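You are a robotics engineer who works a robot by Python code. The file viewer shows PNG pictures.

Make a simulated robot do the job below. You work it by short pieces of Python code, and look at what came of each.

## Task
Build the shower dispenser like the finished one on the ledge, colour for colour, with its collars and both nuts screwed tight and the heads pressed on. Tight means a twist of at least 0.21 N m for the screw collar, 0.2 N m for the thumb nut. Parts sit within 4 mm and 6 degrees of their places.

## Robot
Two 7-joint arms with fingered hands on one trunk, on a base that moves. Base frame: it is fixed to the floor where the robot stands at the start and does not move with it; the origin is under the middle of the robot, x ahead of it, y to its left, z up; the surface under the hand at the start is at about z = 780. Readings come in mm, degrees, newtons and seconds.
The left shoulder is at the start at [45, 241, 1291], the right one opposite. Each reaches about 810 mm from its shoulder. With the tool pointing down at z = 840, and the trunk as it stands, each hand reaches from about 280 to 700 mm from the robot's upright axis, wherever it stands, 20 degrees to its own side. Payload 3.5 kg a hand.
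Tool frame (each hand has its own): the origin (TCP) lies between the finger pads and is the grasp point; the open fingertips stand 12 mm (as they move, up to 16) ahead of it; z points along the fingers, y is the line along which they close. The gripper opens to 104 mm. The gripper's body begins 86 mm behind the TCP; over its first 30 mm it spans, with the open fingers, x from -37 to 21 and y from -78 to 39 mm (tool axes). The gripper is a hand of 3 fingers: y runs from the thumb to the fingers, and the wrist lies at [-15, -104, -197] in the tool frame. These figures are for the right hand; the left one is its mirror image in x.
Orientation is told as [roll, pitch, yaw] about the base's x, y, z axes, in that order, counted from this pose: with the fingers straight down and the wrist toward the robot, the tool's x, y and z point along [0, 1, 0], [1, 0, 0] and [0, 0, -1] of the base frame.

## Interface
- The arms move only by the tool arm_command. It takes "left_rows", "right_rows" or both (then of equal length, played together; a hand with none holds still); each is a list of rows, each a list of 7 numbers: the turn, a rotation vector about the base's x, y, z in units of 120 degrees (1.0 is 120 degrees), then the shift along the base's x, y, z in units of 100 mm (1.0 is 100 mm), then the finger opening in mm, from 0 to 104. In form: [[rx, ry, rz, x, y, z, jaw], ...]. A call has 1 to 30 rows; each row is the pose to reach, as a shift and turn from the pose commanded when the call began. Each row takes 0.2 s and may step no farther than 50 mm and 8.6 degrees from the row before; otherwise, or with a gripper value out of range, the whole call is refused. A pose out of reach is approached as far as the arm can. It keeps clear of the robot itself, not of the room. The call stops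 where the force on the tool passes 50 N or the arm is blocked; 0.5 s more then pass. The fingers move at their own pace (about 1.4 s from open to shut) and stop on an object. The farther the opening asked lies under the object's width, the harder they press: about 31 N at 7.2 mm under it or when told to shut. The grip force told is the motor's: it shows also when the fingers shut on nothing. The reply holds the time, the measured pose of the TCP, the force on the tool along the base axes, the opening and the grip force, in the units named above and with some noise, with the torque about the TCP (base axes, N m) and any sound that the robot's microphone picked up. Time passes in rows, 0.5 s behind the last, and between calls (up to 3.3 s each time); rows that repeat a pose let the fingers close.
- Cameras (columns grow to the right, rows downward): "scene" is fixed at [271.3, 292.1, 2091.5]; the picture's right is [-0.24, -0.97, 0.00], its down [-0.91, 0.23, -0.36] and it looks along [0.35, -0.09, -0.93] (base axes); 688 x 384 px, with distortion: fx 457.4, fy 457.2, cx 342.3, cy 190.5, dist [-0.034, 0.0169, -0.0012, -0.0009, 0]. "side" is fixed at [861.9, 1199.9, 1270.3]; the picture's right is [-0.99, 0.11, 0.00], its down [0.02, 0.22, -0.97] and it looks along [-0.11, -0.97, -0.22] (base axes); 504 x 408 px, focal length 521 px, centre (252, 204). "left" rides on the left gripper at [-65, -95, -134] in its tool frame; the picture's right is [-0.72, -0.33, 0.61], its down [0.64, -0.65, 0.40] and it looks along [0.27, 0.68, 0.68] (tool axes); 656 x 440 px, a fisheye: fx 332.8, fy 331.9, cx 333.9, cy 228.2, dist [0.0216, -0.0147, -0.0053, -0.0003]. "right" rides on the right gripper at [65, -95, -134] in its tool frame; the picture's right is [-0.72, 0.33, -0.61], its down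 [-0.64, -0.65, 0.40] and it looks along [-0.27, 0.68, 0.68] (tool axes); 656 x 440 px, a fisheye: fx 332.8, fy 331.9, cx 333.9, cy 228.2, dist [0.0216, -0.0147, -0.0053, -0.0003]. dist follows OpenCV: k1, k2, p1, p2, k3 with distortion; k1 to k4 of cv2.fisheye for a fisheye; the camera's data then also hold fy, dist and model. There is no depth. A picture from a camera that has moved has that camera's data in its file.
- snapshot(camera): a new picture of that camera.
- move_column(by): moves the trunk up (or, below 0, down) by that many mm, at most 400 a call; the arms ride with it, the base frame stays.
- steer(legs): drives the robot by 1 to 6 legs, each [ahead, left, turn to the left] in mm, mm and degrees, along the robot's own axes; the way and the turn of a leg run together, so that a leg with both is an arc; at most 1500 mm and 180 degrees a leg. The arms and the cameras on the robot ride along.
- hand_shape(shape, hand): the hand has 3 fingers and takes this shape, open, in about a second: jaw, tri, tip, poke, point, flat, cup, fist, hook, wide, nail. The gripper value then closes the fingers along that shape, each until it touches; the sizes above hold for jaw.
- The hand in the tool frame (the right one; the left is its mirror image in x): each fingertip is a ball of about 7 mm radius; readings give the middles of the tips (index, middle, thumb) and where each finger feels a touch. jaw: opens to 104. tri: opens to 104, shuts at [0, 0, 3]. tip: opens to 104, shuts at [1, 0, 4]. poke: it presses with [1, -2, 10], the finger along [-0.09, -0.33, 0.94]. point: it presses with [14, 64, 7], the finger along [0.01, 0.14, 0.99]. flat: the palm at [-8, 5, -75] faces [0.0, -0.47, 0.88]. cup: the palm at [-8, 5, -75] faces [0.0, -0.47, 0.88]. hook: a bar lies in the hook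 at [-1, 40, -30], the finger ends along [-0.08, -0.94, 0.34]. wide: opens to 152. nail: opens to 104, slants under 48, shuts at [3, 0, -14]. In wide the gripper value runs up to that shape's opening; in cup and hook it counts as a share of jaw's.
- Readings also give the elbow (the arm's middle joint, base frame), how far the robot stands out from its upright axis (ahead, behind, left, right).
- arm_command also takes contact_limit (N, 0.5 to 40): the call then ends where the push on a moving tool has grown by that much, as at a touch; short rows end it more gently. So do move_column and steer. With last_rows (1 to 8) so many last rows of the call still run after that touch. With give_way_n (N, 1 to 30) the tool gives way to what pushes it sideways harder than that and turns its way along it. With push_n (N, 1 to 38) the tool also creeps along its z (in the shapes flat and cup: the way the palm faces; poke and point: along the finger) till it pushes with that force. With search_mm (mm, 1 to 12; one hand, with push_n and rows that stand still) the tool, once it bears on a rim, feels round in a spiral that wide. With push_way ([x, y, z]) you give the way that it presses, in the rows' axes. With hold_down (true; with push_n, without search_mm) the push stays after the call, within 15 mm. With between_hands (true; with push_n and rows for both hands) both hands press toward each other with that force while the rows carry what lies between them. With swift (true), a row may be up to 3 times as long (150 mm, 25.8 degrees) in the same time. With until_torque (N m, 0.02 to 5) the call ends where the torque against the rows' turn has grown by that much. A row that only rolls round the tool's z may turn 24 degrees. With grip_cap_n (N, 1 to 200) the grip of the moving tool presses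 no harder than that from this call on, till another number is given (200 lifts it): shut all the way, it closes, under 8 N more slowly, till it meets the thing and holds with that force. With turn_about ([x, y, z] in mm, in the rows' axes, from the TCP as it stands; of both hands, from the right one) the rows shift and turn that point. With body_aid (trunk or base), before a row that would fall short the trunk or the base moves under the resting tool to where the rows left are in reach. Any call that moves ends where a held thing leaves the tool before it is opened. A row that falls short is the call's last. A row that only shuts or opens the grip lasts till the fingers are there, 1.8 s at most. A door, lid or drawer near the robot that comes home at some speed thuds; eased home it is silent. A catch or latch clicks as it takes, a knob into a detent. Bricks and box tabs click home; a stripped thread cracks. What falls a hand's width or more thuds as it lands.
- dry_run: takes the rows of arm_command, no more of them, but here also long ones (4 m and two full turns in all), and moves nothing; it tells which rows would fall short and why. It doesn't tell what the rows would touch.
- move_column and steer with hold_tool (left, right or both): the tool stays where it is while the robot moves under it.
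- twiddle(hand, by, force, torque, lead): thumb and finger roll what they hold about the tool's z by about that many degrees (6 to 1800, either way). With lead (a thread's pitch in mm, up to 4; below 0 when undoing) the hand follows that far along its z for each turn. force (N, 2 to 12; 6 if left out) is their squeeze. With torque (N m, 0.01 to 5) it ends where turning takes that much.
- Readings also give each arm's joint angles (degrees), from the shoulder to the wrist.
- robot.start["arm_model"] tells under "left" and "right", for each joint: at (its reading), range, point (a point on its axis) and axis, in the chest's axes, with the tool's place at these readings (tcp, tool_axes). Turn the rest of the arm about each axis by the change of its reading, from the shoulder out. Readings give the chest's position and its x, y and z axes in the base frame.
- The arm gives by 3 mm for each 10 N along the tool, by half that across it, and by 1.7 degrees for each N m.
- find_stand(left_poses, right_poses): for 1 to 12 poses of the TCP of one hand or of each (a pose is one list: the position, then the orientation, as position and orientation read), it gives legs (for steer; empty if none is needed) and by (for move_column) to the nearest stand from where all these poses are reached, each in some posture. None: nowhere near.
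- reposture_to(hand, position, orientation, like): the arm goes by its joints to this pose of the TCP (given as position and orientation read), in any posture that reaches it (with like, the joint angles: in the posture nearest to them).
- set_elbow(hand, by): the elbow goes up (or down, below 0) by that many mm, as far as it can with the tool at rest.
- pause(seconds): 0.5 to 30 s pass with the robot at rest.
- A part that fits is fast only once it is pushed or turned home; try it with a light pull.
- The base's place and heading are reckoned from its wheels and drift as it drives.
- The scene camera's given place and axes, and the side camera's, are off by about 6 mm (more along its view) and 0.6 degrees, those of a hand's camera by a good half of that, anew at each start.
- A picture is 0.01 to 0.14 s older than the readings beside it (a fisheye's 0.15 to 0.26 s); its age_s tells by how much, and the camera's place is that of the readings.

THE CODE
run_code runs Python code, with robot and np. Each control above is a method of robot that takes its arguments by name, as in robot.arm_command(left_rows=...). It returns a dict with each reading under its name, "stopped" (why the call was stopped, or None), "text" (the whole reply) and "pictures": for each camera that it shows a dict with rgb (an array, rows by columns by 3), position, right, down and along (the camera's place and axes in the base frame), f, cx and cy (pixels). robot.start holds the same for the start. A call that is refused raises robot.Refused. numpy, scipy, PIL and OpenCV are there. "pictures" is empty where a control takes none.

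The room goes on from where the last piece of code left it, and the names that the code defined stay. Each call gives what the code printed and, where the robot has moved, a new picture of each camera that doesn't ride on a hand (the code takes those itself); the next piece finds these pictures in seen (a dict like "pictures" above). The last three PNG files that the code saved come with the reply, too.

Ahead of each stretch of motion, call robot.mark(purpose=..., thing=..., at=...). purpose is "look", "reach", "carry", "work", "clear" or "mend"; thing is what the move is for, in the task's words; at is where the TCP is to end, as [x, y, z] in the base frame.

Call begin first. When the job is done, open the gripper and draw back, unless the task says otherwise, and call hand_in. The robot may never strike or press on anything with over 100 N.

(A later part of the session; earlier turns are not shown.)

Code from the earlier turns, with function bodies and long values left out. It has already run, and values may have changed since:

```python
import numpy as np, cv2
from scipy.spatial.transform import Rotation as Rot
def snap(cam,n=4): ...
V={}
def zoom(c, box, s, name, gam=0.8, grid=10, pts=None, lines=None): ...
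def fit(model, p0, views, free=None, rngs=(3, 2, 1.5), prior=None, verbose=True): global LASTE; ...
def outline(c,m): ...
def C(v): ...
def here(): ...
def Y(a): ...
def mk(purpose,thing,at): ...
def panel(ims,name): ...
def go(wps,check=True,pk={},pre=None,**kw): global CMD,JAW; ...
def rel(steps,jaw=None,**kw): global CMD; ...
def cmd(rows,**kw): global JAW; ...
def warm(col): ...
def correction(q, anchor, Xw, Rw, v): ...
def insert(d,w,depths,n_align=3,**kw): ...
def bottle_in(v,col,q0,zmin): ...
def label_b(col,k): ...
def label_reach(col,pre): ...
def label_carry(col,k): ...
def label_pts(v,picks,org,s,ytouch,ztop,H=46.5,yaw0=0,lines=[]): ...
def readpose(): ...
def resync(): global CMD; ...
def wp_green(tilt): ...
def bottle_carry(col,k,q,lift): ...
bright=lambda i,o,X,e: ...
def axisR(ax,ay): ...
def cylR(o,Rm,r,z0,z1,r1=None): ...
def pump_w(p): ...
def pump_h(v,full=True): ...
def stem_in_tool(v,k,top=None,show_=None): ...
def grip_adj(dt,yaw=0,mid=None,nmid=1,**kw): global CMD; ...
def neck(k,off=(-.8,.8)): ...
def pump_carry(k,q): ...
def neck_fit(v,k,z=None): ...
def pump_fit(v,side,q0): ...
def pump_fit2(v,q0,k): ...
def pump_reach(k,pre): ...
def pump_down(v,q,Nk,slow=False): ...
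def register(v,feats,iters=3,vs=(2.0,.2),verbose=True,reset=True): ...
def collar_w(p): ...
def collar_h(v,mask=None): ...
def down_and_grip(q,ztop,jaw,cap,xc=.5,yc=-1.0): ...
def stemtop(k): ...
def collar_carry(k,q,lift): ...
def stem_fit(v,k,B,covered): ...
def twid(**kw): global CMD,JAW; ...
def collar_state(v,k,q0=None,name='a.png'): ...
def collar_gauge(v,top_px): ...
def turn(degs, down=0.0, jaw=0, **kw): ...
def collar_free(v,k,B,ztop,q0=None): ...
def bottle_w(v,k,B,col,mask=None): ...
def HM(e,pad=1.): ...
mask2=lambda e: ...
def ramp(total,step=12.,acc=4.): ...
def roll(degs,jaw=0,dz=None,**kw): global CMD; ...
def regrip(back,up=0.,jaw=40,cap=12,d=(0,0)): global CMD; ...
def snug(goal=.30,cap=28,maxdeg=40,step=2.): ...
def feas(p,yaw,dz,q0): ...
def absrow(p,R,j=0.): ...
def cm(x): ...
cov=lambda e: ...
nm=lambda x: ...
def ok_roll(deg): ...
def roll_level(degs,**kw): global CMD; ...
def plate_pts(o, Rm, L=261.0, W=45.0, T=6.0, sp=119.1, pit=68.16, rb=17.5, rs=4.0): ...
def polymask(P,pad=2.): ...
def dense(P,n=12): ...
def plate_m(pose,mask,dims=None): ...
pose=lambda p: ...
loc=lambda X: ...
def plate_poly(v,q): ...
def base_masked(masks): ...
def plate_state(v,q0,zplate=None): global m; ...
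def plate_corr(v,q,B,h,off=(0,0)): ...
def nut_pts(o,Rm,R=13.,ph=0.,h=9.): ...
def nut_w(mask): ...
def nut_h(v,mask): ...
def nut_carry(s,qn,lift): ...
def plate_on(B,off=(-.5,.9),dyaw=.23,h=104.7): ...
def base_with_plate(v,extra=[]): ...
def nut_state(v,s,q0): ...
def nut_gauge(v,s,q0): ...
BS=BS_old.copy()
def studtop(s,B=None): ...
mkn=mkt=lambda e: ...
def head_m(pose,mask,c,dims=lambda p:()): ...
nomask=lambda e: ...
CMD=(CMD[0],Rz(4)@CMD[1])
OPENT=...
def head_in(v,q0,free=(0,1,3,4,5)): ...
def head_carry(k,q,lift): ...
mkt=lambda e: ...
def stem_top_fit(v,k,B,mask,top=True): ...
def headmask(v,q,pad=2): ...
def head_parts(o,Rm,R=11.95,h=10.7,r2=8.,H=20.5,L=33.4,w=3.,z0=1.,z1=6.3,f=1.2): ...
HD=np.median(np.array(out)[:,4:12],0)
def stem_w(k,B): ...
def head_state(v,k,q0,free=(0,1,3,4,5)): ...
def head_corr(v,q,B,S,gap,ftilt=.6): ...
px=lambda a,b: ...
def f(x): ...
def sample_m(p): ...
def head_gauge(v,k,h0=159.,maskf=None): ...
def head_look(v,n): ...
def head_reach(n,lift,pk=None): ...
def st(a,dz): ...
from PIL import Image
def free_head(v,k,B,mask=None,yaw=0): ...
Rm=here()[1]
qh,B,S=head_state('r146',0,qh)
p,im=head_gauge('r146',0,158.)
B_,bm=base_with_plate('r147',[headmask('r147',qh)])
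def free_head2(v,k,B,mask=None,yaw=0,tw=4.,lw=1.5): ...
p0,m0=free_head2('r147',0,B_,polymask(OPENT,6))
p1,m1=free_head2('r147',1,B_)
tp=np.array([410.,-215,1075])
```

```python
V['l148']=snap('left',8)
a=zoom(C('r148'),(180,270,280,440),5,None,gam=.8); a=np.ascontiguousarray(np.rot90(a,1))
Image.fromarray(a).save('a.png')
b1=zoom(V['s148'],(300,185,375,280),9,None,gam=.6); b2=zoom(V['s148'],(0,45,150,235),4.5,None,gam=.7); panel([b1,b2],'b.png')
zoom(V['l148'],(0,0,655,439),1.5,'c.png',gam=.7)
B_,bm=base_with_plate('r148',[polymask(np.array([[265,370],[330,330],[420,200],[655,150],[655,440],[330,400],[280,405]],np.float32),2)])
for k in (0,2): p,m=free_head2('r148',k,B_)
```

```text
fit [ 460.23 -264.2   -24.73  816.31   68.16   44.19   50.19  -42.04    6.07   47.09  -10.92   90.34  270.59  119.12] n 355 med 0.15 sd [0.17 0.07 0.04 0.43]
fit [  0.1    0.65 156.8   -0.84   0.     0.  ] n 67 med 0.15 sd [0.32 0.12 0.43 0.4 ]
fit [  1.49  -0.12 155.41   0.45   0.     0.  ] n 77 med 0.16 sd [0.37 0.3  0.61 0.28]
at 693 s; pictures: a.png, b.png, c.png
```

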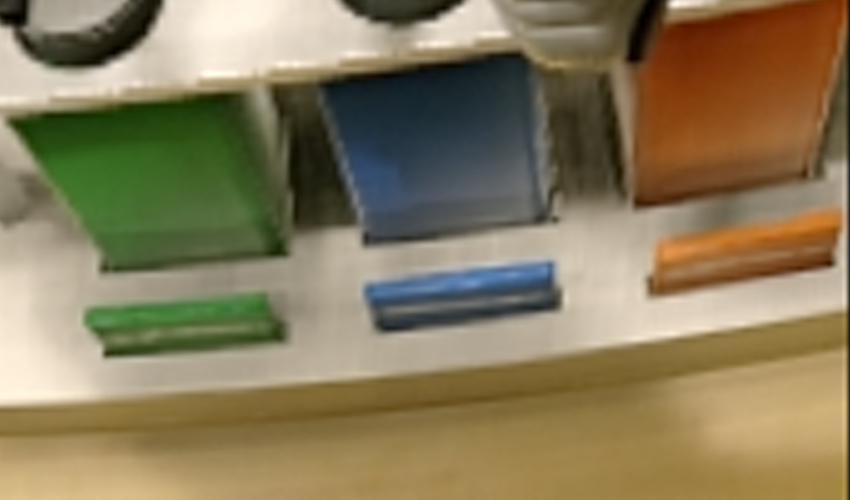

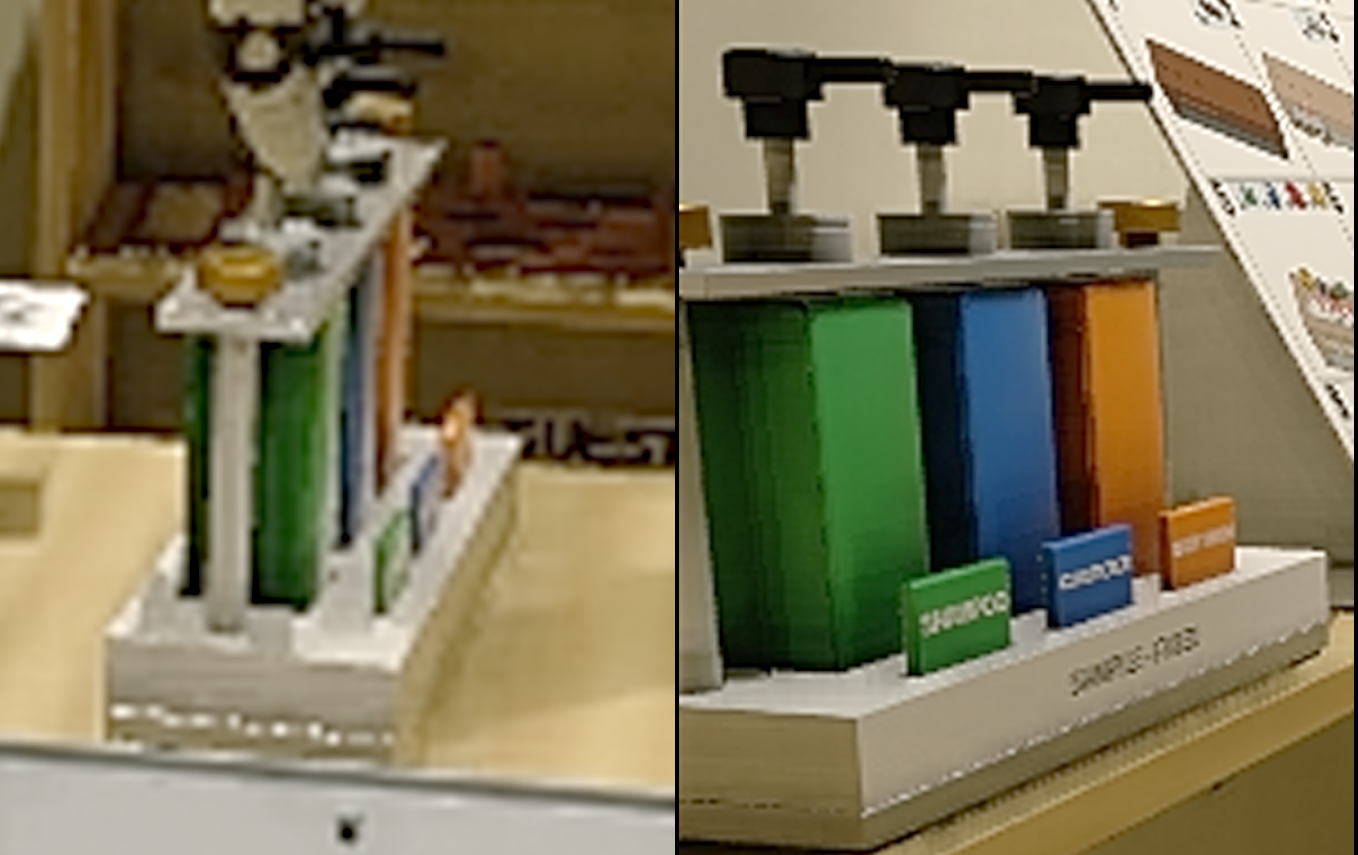

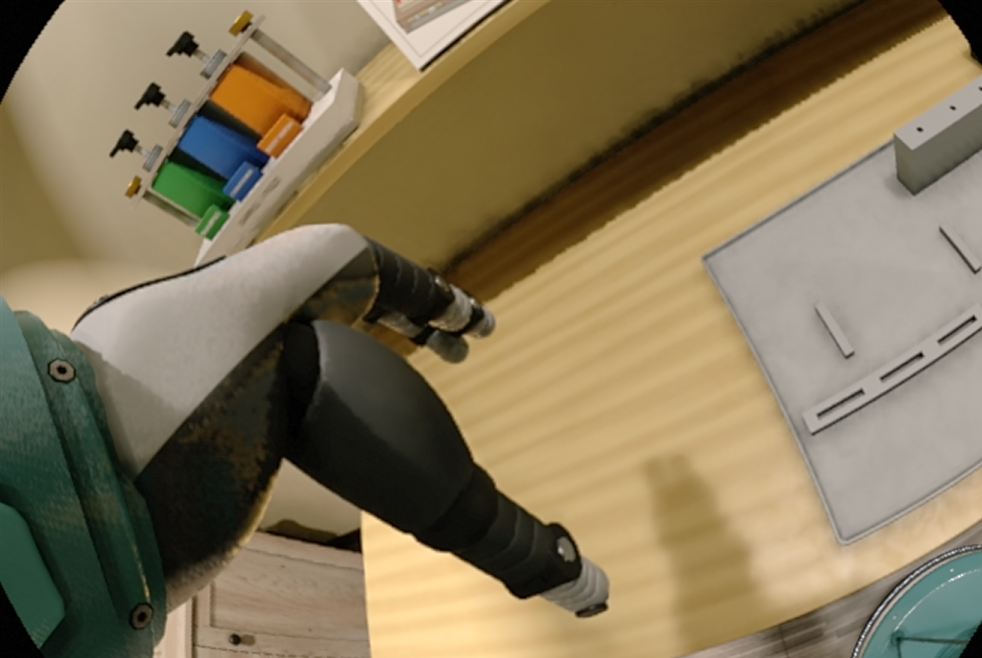

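```python
BS_keep=BS.copy()
ims=[]
for v in ['r148','r133','r127']:
    Bv,bm=base_with_plate(v,[polymask(np.array([[265,370],[330,330],[420,200],[655,150],[655,440],[330,400],[280,405]],np.float32),2)] if v=='r148' else [headmask(v,qh)])
    BS=Bv.copy(); L=[]
    for k,col in enumerate(['green','blue','orange']):
        m=label_b(col,k)
        p=fit(m,[0,0,0,0,25,5,46],[v],rngs=(3,2,1.2),prior=lambda p:np.r_[p[0]*2,p[2]*.3,(p[5]-5)*1,(p[6]-46)*.3,p[3]*.05,(p[4]-25)*.05]); L+=[outline(C(v),x) for x in m(p)]
    if v=='r148': zoom(C(v),(180,270,280,440),5,'a.png',gam=.8,lines=L)
BS=BS_keep
print([ (n,globals()[n]) for n in ('LD','LAB','LB') if n in globals()])
```

```text
fit [ 460.23 -264.2   -24.73  816.31   68.16   44.19   50.19  -42.04    6.07   47.09  -10.92   90.34  270.59  119.12] n 355 med 0.15 sd [0.17 0.07 0.04 0.43]
fit [ 0.    0.32 -0.54 -0.71 23.07  4.64 44.17] n 40 med 0.11 sd [0.2  0.42 0.61 3.24 1.32 0.81 0.52]
fit [-0.   -0.37 -0.36 -0.14 21.95  4.92 45.83] n 42 med 0.18 sd [0.2  0.29 0.59 5.69 0.91 0.42 0.58]
fit [-0.   -1.37 -0.1  -0.19 23.1   4.99 46.  ] n 34 med 0.1 sd [0.2  0.76 0.58 6.57 0.88 0.4  1.33]
fit [ 462.01 -264.59  -24.82  813.24   68.16   44.19   50.19  -42.04    6.07   47.09  -10.92   90.34  270.59  119.12] n 449 med 0.13 sd [0.11 0.08 0.02 0.28]
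fit [ 0.01  0.11  0.24 -0.45 23.31  4.38 43.73] n 53 med 0.12 sd [0.2  0.41 0.36 1.52 1.01 0.39 0.39]
fit [ 0.01 -0.95  0.05  0.48 24.82  3.37 45.21] n 56 med 0.14 sd [0.2  0.17 0.33 4.97 1.65 0.81 0.3 ]
fit [-0.   -2.52  0.05 -1.66 23.29  4.99 46.  ] n 41 med 0.09 sd [0.2  0.72 0.37 5.62 1.04 0.4  1.33]
fit [ 460.49 -264.8   -24.83  814.88   68.16   44.19   50.19  -42.04    6.07   47.09  -10.92   90.34  270.59  119.12] n 431 med 0.14 sd [0.08 0.06 0.03 0.23]
fit [ 0.01  0.21 -0.26  0.72 23.67  4.58 43.35] n 52 med 0.06 sd [0.2  0.5  0.35 1.62 1.08 0.35 0.48]
fit [ 0.01  0.02 -0.24  3.52 23.48  3.62 44.26] n 51 med 0.11 sd [0.2  0.34 0.3  2.89 1.76 0.78 0.49]
fit [-0.   -0.94 -0.25  0.63 23.31  4.99 46.  ] n 44 med 0.08 sd [0.2  0.71 0.31 7.91 1.18 0.4  1.33]
[('LB', {'orange': array([550.64, 132.19, -18.67,   3.55,  43.91, 832.7 ,   0.53]), 'green': array([572.05, 193.38, -18.88,   3.82,  44.07, 832.51,   1.38]), 'blue': array([592.82, 255.23, -18.65,   3.59,  44.17, 832.46,  -0.16])})]
at 693 s; pictures: a.png
```

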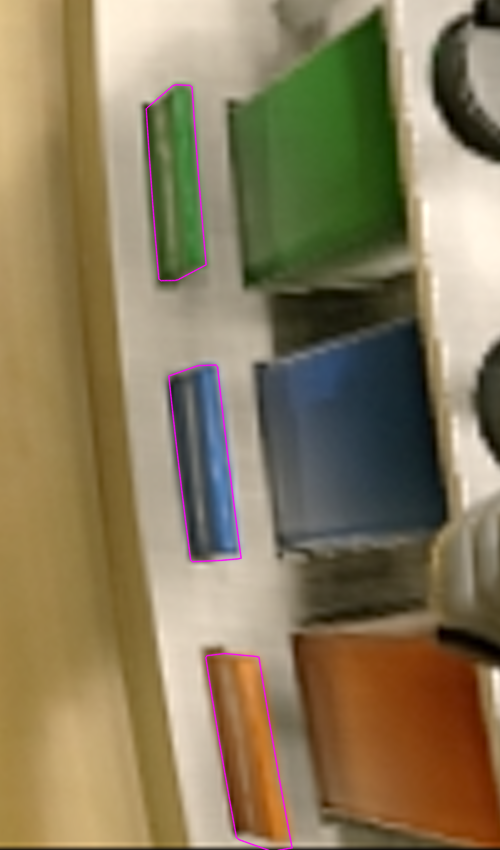

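Request:
hand_in()

```text
Handed in.
```

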